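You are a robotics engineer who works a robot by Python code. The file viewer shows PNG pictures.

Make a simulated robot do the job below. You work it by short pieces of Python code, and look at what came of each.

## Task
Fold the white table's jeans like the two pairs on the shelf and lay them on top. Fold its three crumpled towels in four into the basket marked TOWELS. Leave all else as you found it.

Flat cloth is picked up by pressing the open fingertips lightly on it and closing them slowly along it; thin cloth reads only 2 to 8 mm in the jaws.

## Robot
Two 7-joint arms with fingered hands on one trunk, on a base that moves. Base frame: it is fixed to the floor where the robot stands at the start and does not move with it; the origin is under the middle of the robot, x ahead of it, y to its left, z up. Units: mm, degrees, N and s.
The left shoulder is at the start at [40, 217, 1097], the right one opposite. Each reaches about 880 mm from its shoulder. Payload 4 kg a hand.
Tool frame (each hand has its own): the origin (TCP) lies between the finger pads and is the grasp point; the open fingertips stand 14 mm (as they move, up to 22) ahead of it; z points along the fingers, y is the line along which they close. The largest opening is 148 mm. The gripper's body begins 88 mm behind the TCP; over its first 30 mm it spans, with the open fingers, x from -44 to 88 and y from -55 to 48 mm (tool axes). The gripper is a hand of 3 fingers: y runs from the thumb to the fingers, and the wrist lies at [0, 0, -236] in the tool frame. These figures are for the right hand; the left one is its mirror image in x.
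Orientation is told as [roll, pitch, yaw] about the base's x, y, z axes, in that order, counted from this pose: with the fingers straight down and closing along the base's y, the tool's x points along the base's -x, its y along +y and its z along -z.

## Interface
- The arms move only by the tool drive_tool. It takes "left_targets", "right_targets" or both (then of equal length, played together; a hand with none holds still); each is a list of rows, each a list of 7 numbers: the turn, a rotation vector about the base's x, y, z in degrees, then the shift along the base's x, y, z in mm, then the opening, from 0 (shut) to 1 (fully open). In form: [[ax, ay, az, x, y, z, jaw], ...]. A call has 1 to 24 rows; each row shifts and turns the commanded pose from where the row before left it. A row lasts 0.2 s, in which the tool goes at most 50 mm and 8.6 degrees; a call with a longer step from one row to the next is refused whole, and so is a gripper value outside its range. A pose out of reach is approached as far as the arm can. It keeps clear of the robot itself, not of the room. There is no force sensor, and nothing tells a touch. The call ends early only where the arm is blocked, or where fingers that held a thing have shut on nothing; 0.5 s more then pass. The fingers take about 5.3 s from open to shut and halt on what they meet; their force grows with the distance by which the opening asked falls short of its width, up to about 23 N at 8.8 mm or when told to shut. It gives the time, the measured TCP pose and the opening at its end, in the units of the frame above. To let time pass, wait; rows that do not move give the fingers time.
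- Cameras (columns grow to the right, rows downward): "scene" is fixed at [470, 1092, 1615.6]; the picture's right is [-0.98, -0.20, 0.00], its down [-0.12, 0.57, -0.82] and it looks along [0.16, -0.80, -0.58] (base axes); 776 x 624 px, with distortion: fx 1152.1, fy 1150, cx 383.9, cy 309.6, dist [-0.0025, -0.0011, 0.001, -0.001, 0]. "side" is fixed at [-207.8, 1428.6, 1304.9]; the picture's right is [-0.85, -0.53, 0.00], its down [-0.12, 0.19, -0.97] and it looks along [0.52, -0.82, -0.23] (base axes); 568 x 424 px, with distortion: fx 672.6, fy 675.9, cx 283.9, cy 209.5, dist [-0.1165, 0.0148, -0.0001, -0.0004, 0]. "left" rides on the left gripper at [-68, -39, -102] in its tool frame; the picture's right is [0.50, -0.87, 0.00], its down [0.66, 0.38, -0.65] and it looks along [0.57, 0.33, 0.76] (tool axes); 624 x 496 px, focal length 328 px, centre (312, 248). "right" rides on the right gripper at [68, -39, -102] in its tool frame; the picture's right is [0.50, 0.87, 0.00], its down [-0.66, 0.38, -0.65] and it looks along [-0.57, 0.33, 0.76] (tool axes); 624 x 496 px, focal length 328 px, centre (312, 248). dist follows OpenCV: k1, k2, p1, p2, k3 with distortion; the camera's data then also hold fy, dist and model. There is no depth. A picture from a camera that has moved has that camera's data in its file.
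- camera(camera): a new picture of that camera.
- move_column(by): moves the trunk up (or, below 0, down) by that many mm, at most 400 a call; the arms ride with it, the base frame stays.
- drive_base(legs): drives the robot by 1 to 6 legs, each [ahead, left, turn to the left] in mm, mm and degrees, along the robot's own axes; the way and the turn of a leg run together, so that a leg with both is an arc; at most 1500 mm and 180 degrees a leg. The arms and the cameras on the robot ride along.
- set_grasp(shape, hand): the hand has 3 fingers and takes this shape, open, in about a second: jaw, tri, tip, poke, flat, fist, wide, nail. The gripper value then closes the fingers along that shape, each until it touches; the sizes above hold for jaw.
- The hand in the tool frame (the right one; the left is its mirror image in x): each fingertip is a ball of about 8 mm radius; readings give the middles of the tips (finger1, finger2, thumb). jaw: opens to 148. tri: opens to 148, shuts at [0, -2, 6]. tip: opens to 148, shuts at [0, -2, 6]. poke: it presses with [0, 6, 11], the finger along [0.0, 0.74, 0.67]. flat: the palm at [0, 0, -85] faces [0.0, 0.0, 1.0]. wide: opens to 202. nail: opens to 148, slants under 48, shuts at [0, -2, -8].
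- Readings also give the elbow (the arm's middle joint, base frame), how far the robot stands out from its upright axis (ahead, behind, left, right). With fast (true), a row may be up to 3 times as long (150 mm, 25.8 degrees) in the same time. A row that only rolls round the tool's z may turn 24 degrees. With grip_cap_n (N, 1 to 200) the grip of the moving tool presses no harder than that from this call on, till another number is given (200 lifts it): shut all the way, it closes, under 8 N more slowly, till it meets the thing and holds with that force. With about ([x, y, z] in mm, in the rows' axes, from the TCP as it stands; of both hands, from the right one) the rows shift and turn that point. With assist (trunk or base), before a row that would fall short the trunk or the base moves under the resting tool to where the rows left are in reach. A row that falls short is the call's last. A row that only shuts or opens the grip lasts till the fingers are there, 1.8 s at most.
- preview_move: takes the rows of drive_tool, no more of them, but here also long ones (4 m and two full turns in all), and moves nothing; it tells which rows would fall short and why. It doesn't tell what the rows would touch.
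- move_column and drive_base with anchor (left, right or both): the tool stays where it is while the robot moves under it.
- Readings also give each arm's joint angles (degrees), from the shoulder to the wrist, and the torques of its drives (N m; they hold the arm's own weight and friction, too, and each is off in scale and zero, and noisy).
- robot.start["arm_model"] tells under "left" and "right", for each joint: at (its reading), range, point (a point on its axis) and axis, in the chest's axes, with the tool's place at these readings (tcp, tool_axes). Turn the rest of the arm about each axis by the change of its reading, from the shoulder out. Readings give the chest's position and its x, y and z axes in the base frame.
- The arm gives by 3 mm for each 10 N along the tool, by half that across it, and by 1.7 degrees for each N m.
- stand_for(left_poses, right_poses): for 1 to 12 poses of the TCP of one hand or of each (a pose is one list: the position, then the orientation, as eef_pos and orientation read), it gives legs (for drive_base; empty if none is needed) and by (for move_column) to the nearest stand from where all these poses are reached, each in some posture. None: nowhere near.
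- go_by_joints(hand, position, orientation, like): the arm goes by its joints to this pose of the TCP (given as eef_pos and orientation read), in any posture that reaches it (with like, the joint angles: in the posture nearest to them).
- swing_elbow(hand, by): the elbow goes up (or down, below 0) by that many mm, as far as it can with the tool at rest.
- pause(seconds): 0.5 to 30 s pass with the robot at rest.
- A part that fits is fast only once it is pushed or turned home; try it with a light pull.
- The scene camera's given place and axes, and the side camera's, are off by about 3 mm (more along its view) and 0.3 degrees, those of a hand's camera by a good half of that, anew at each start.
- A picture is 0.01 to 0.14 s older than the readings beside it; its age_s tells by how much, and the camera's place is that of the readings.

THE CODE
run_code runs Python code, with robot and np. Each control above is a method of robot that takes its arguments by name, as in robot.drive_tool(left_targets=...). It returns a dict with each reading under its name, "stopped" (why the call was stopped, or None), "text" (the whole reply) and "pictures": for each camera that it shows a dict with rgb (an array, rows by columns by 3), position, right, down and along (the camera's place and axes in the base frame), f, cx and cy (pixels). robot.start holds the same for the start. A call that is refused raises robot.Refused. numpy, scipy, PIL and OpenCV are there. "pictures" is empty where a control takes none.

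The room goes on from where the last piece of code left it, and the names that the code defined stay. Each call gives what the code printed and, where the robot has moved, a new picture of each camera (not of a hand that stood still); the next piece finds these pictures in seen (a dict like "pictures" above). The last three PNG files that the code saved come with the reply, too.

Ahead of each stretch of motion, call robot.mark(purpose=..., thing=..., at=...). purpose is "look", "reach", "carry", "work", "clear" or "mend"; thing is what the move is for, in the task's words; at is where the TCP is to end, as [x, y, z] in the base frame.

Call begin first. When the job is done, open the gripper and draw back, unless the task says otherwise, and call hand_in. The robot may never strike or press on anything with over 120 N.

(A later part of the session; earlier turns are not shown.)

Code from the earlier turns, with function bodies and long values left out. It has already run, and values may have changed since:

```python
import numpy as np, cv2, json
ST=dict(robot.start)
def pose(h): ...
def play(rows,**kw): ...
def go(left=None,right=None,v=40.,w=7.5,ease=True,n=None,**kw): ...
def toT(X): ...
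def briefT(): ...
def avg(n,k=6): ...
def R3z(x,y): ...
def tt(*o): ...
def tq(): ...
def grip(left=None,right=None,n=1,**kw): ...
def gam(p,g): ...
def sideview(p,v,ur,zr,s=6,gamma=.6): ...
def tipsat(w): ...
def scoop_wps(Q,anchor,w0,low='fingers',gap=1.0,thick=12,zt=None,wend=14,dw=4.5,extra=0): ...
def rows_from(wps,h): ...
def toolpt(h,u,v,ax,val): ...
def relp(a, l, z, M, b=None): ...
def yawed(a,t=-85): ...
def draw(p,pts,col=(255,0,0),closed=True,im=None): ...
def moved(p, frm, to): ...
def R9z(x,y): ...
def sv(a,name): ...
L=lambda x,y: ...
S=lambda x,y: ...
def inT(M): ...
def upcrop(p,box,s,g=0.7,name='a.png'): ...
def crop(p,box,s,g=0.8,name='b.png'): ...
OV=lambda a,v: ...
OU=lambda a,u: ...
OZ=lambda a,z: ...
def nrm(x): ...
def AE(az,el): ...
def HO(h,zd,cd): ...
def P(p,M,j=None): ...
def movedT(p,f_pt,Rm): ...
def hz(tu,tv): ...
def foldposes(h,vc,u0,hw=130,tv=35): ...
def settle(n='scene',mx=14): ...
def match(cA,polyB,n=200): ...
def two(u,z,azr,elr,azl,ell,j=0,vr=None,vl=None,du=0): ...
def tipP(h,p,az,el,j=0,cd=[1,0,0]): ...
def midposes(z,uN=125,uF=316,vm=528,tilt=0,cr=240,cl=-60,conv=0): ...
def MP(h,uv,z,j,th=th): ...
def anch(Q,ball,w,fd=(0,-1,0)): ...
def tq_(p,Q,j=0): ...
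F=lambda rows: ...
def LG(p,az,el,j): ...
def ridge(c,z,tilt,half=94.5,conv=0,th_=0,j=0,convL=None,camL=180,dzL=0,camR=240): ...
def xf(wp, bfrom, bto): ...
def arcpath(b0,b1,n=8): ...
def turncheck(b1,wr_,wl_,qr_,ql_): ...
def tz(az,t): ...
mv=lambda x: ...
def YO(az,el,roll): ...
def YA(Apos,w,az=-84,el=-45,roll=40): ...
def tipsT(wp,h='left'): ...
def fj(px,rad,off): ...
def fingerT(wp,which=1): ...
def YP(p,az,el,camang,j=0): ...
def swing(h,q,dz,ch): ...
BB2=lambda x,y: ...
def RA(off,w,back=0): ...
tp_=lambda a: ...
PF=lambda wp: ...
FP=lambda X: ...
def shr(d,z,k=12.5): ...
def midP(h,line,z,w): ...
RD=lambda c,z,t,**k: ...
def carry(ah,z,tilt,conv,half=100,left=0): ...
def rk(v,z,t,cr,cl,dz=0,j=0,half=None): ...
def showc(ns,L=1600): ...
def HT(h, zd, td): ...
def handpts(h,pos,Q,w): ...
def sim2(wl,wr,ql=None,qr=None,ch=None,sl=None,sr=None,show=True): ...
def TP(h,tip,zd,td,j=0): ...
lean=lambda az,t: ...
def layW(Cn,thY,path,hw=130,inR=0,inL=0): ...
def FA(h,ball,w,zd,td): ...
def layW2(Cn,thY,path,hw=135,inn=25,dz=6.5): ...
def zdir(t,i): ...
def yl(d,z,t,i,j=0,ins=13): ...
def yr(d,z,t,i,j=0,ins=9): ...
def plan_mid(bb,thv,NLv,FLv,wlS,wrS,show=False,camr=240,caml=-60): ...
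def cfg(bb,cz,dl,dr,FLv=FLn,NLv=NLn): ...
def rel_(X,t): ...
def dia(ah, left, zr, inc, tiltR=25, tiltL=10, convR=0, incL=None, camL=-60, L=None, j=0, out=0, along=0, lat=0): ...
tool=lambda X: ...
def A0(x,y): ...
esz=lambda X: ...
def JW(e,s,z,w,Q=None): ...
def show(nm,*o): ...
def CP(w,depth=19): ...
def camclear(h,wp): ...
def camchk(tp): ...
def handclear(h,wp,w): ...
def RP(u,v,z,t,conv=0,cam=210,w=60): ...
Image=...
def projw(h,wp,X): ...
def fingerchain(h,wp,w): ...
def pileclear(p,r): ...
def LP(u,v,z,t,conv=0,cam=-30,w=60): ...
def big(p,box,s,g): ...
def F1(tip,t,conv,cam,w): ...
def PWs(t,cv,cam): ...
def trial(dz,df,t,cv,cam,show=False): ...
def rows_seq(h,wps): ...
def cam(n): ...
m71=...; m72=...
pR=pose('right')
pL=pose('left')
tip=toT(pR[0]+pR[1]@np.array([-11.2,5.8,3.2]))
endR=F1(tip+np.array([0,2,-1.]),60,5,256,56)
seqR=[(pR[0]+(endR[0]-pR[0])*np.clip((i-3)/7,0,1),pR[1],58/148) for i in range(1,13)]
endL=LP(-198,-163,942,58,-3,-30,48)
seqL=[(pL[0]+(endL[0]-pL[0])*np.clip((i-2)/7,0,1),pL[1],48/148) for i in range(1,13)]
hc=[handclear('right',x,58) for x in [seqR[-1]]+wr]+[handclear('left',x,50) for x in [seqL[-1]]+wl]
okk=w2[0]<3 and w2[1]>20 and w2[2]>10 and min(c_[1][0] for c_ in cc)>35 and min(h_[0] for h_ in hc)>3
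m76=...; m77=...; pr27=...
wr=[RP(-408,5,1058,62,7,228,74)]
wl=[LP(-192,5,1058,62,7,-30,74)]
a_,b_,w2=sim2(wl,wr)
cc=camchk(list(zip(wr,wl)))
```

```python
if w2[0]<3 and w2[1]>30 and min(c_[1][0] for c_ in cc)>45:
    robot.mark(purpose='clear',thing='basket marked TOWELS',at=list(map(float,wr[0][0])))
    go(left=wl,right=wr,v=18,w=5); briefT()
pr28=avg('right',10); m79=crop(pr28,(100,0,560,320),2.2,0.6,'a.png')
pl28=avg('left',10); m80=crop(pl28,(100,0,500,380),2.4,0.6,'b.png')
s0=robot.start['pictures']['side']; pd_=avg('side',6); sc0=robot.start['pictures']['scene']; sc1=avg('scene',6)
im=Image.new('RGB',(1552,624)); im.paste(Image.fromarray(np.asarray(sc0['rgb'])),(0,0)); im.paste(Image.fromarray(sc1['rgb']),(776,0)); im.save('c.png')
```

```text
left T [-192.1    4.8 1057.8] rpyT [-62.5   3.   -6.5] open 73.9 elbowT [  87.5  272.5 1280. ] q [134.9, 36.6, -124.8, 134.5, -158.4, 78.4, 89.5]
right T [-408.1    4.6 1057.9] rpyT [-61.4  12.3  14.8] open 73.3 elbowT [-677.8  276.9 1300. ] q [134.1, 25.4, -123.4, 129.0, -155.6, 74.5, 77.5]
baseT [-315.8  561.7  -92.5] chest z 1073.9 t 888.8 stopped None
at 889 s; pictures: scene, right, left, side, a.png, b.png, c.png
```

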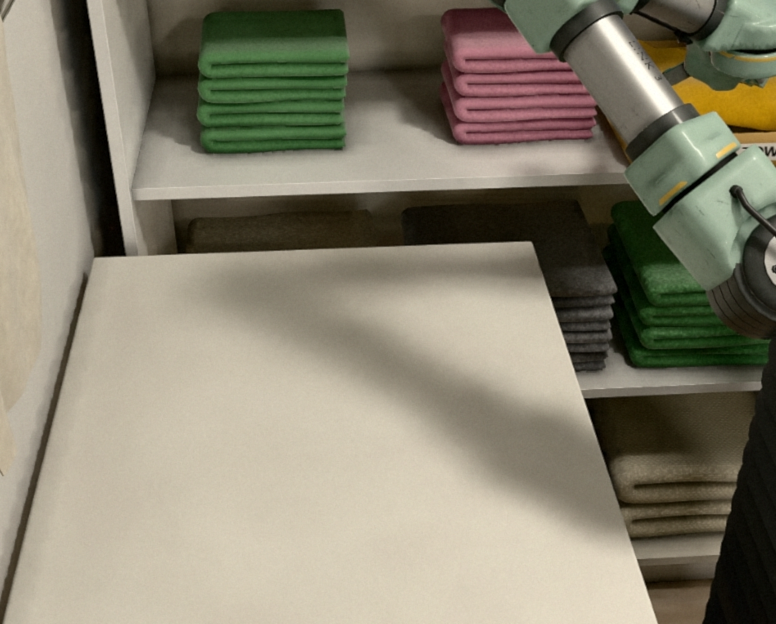

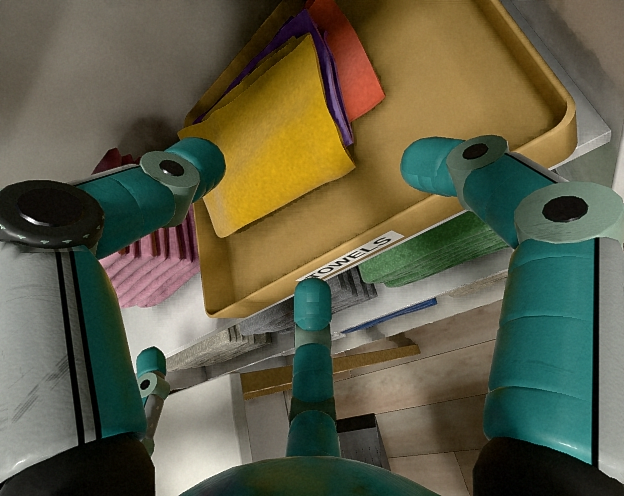

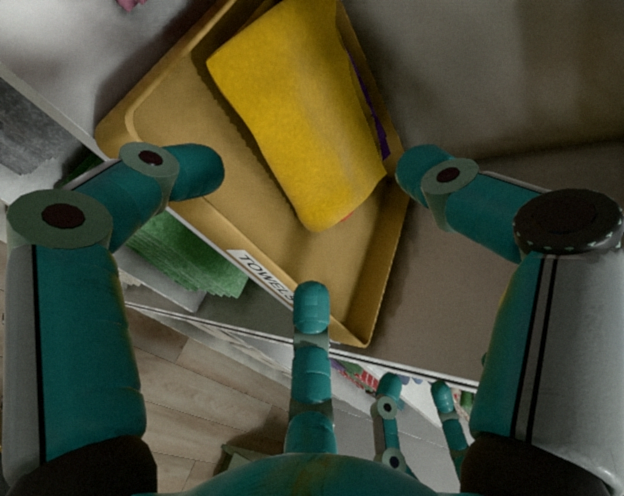

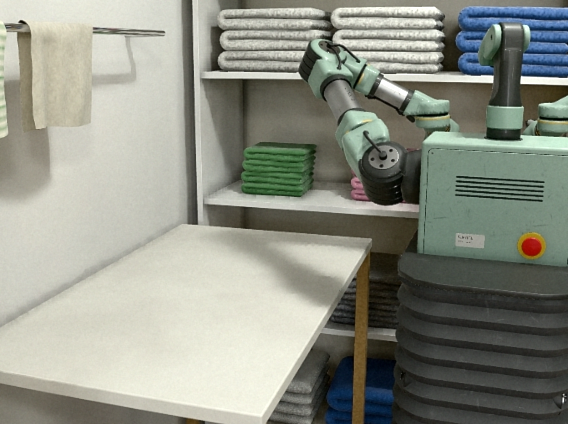

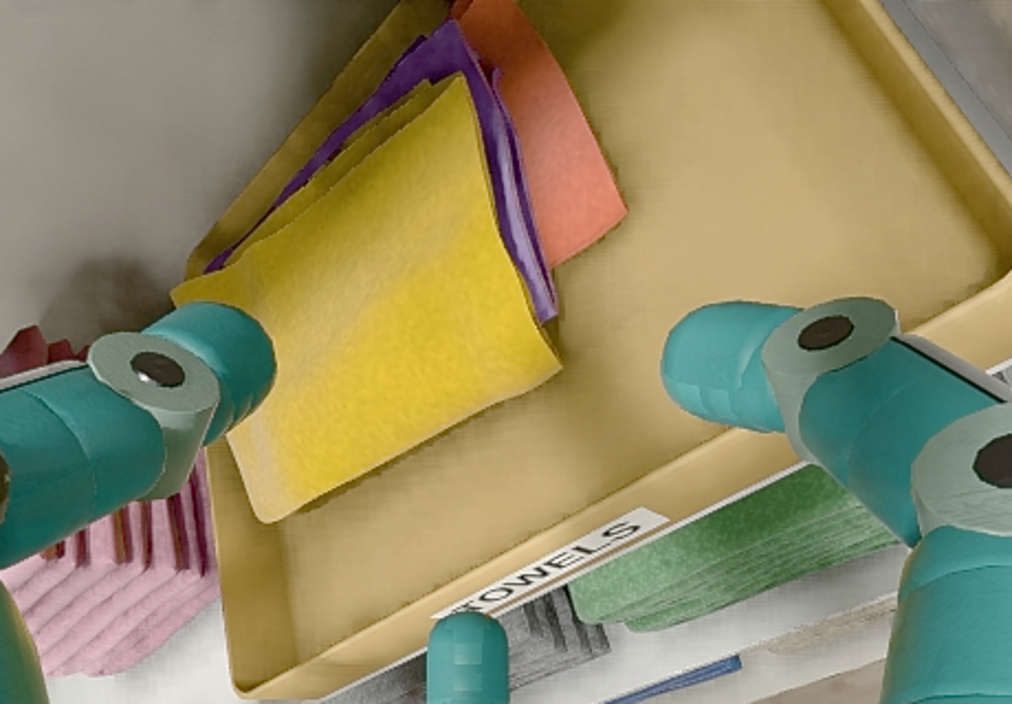

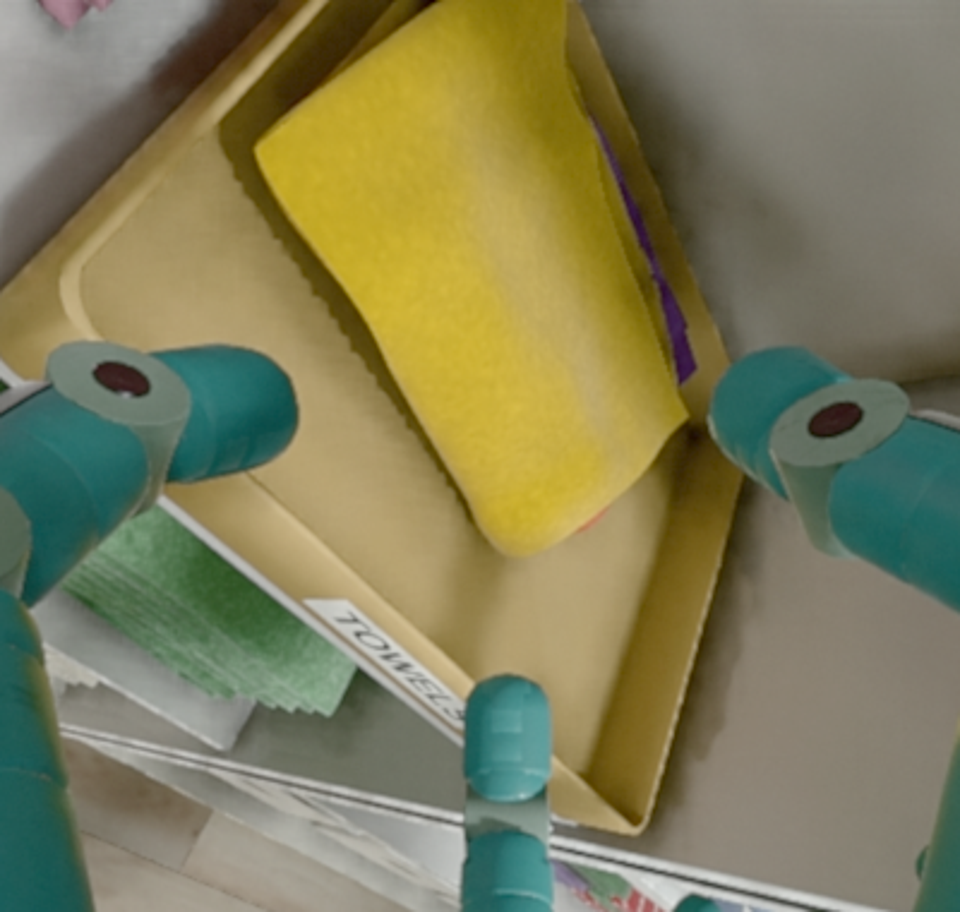

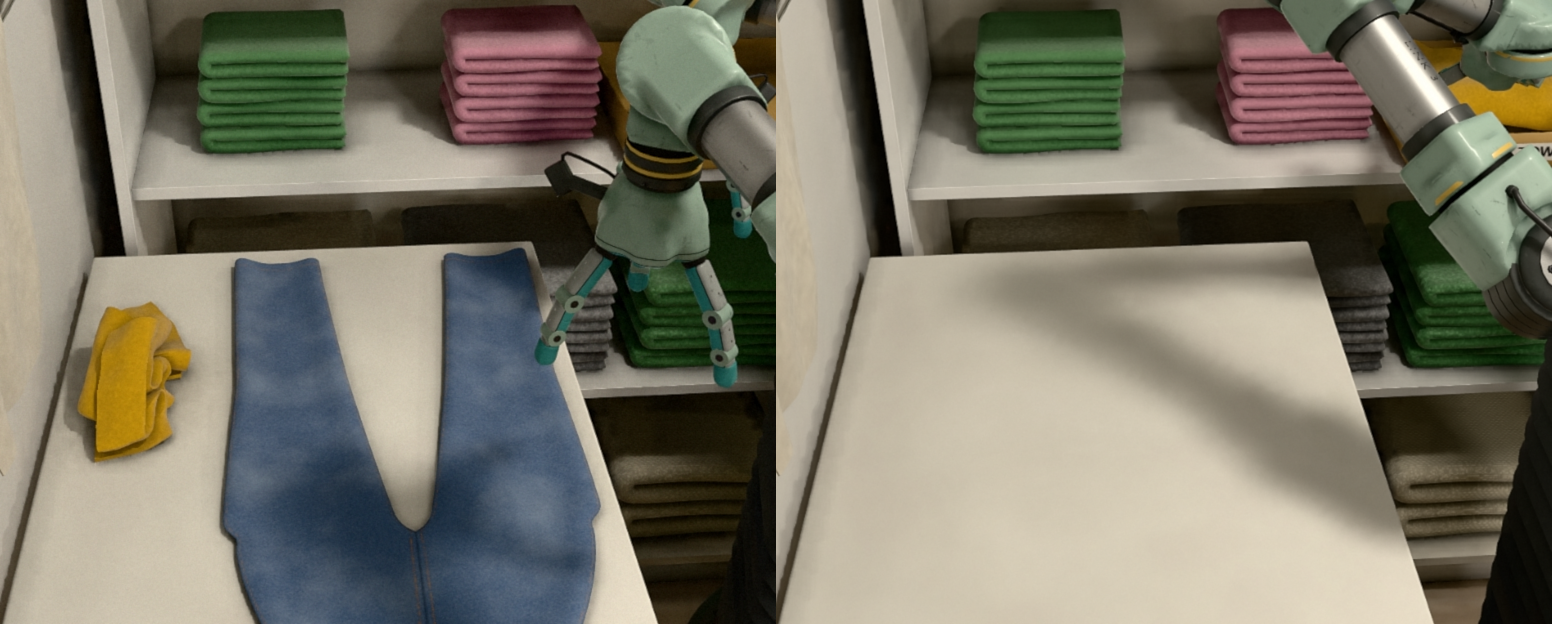

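```python
print('yellow FL',tt(m79(268,520),m80(256,150)),'FR',tt(m79(560,368),m80(500,548)))
print('yellow far R',tt(m79(461,74),m80(687,417)),'far L',tt(m79(172,293),(pr27,87,101)))
print('lower far R',[OZ(m79(424,81),z).tolist() for z in (935,945)])
print('purple far R',tt(m79(454,19),m80(696,370)),'purple FR',tt(m79(556,316),m76(570,372)),'orange FR',tt(m79(627,212),m76(676,240)))
p2=avg('right',10); print('change at rest',np.abs(cv2.GaussianBlur(p2['rgb'].astype(np.float32),(0,0),1.5)-cv2.GaussianBlur(pr28['rgb'].astype(np.float32),(0,0),1.5))[0:240,170:390].max())
print(ST['left_opening'],ST['right_opening'])
```

```text
yellow FL (array([-158.7, -149.2,  901.1]), [0.5, 0.5]) FR (array([-361.5, -131.4,  884.9]), [0.3, 0.3])
yellow far R (array([-391. , -242.6,  949.2]), [1.1, 1.1]) far L (array([-176.5, -283.3,  961.5]), [0.3, 0.3])
lower far R [[-366.0, -283.0, 935.0], [-371.0, -268.0, 945.0]]
purple far R (array([-394.2, -285.2,  942.5]), [1.1, 1.1]) purple FR (array([-370. , -154.4,  889.2]), [0.0, 0.0]) orange FR (array([-416.5, -181. ,  885.6]), [0.3, 0.3])
change at rest 1.4799347
73.9 73.3
at 889 s; pictures: none, as the robot has not moved
```

Request:
hand_in()

```text
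Handed in.
```

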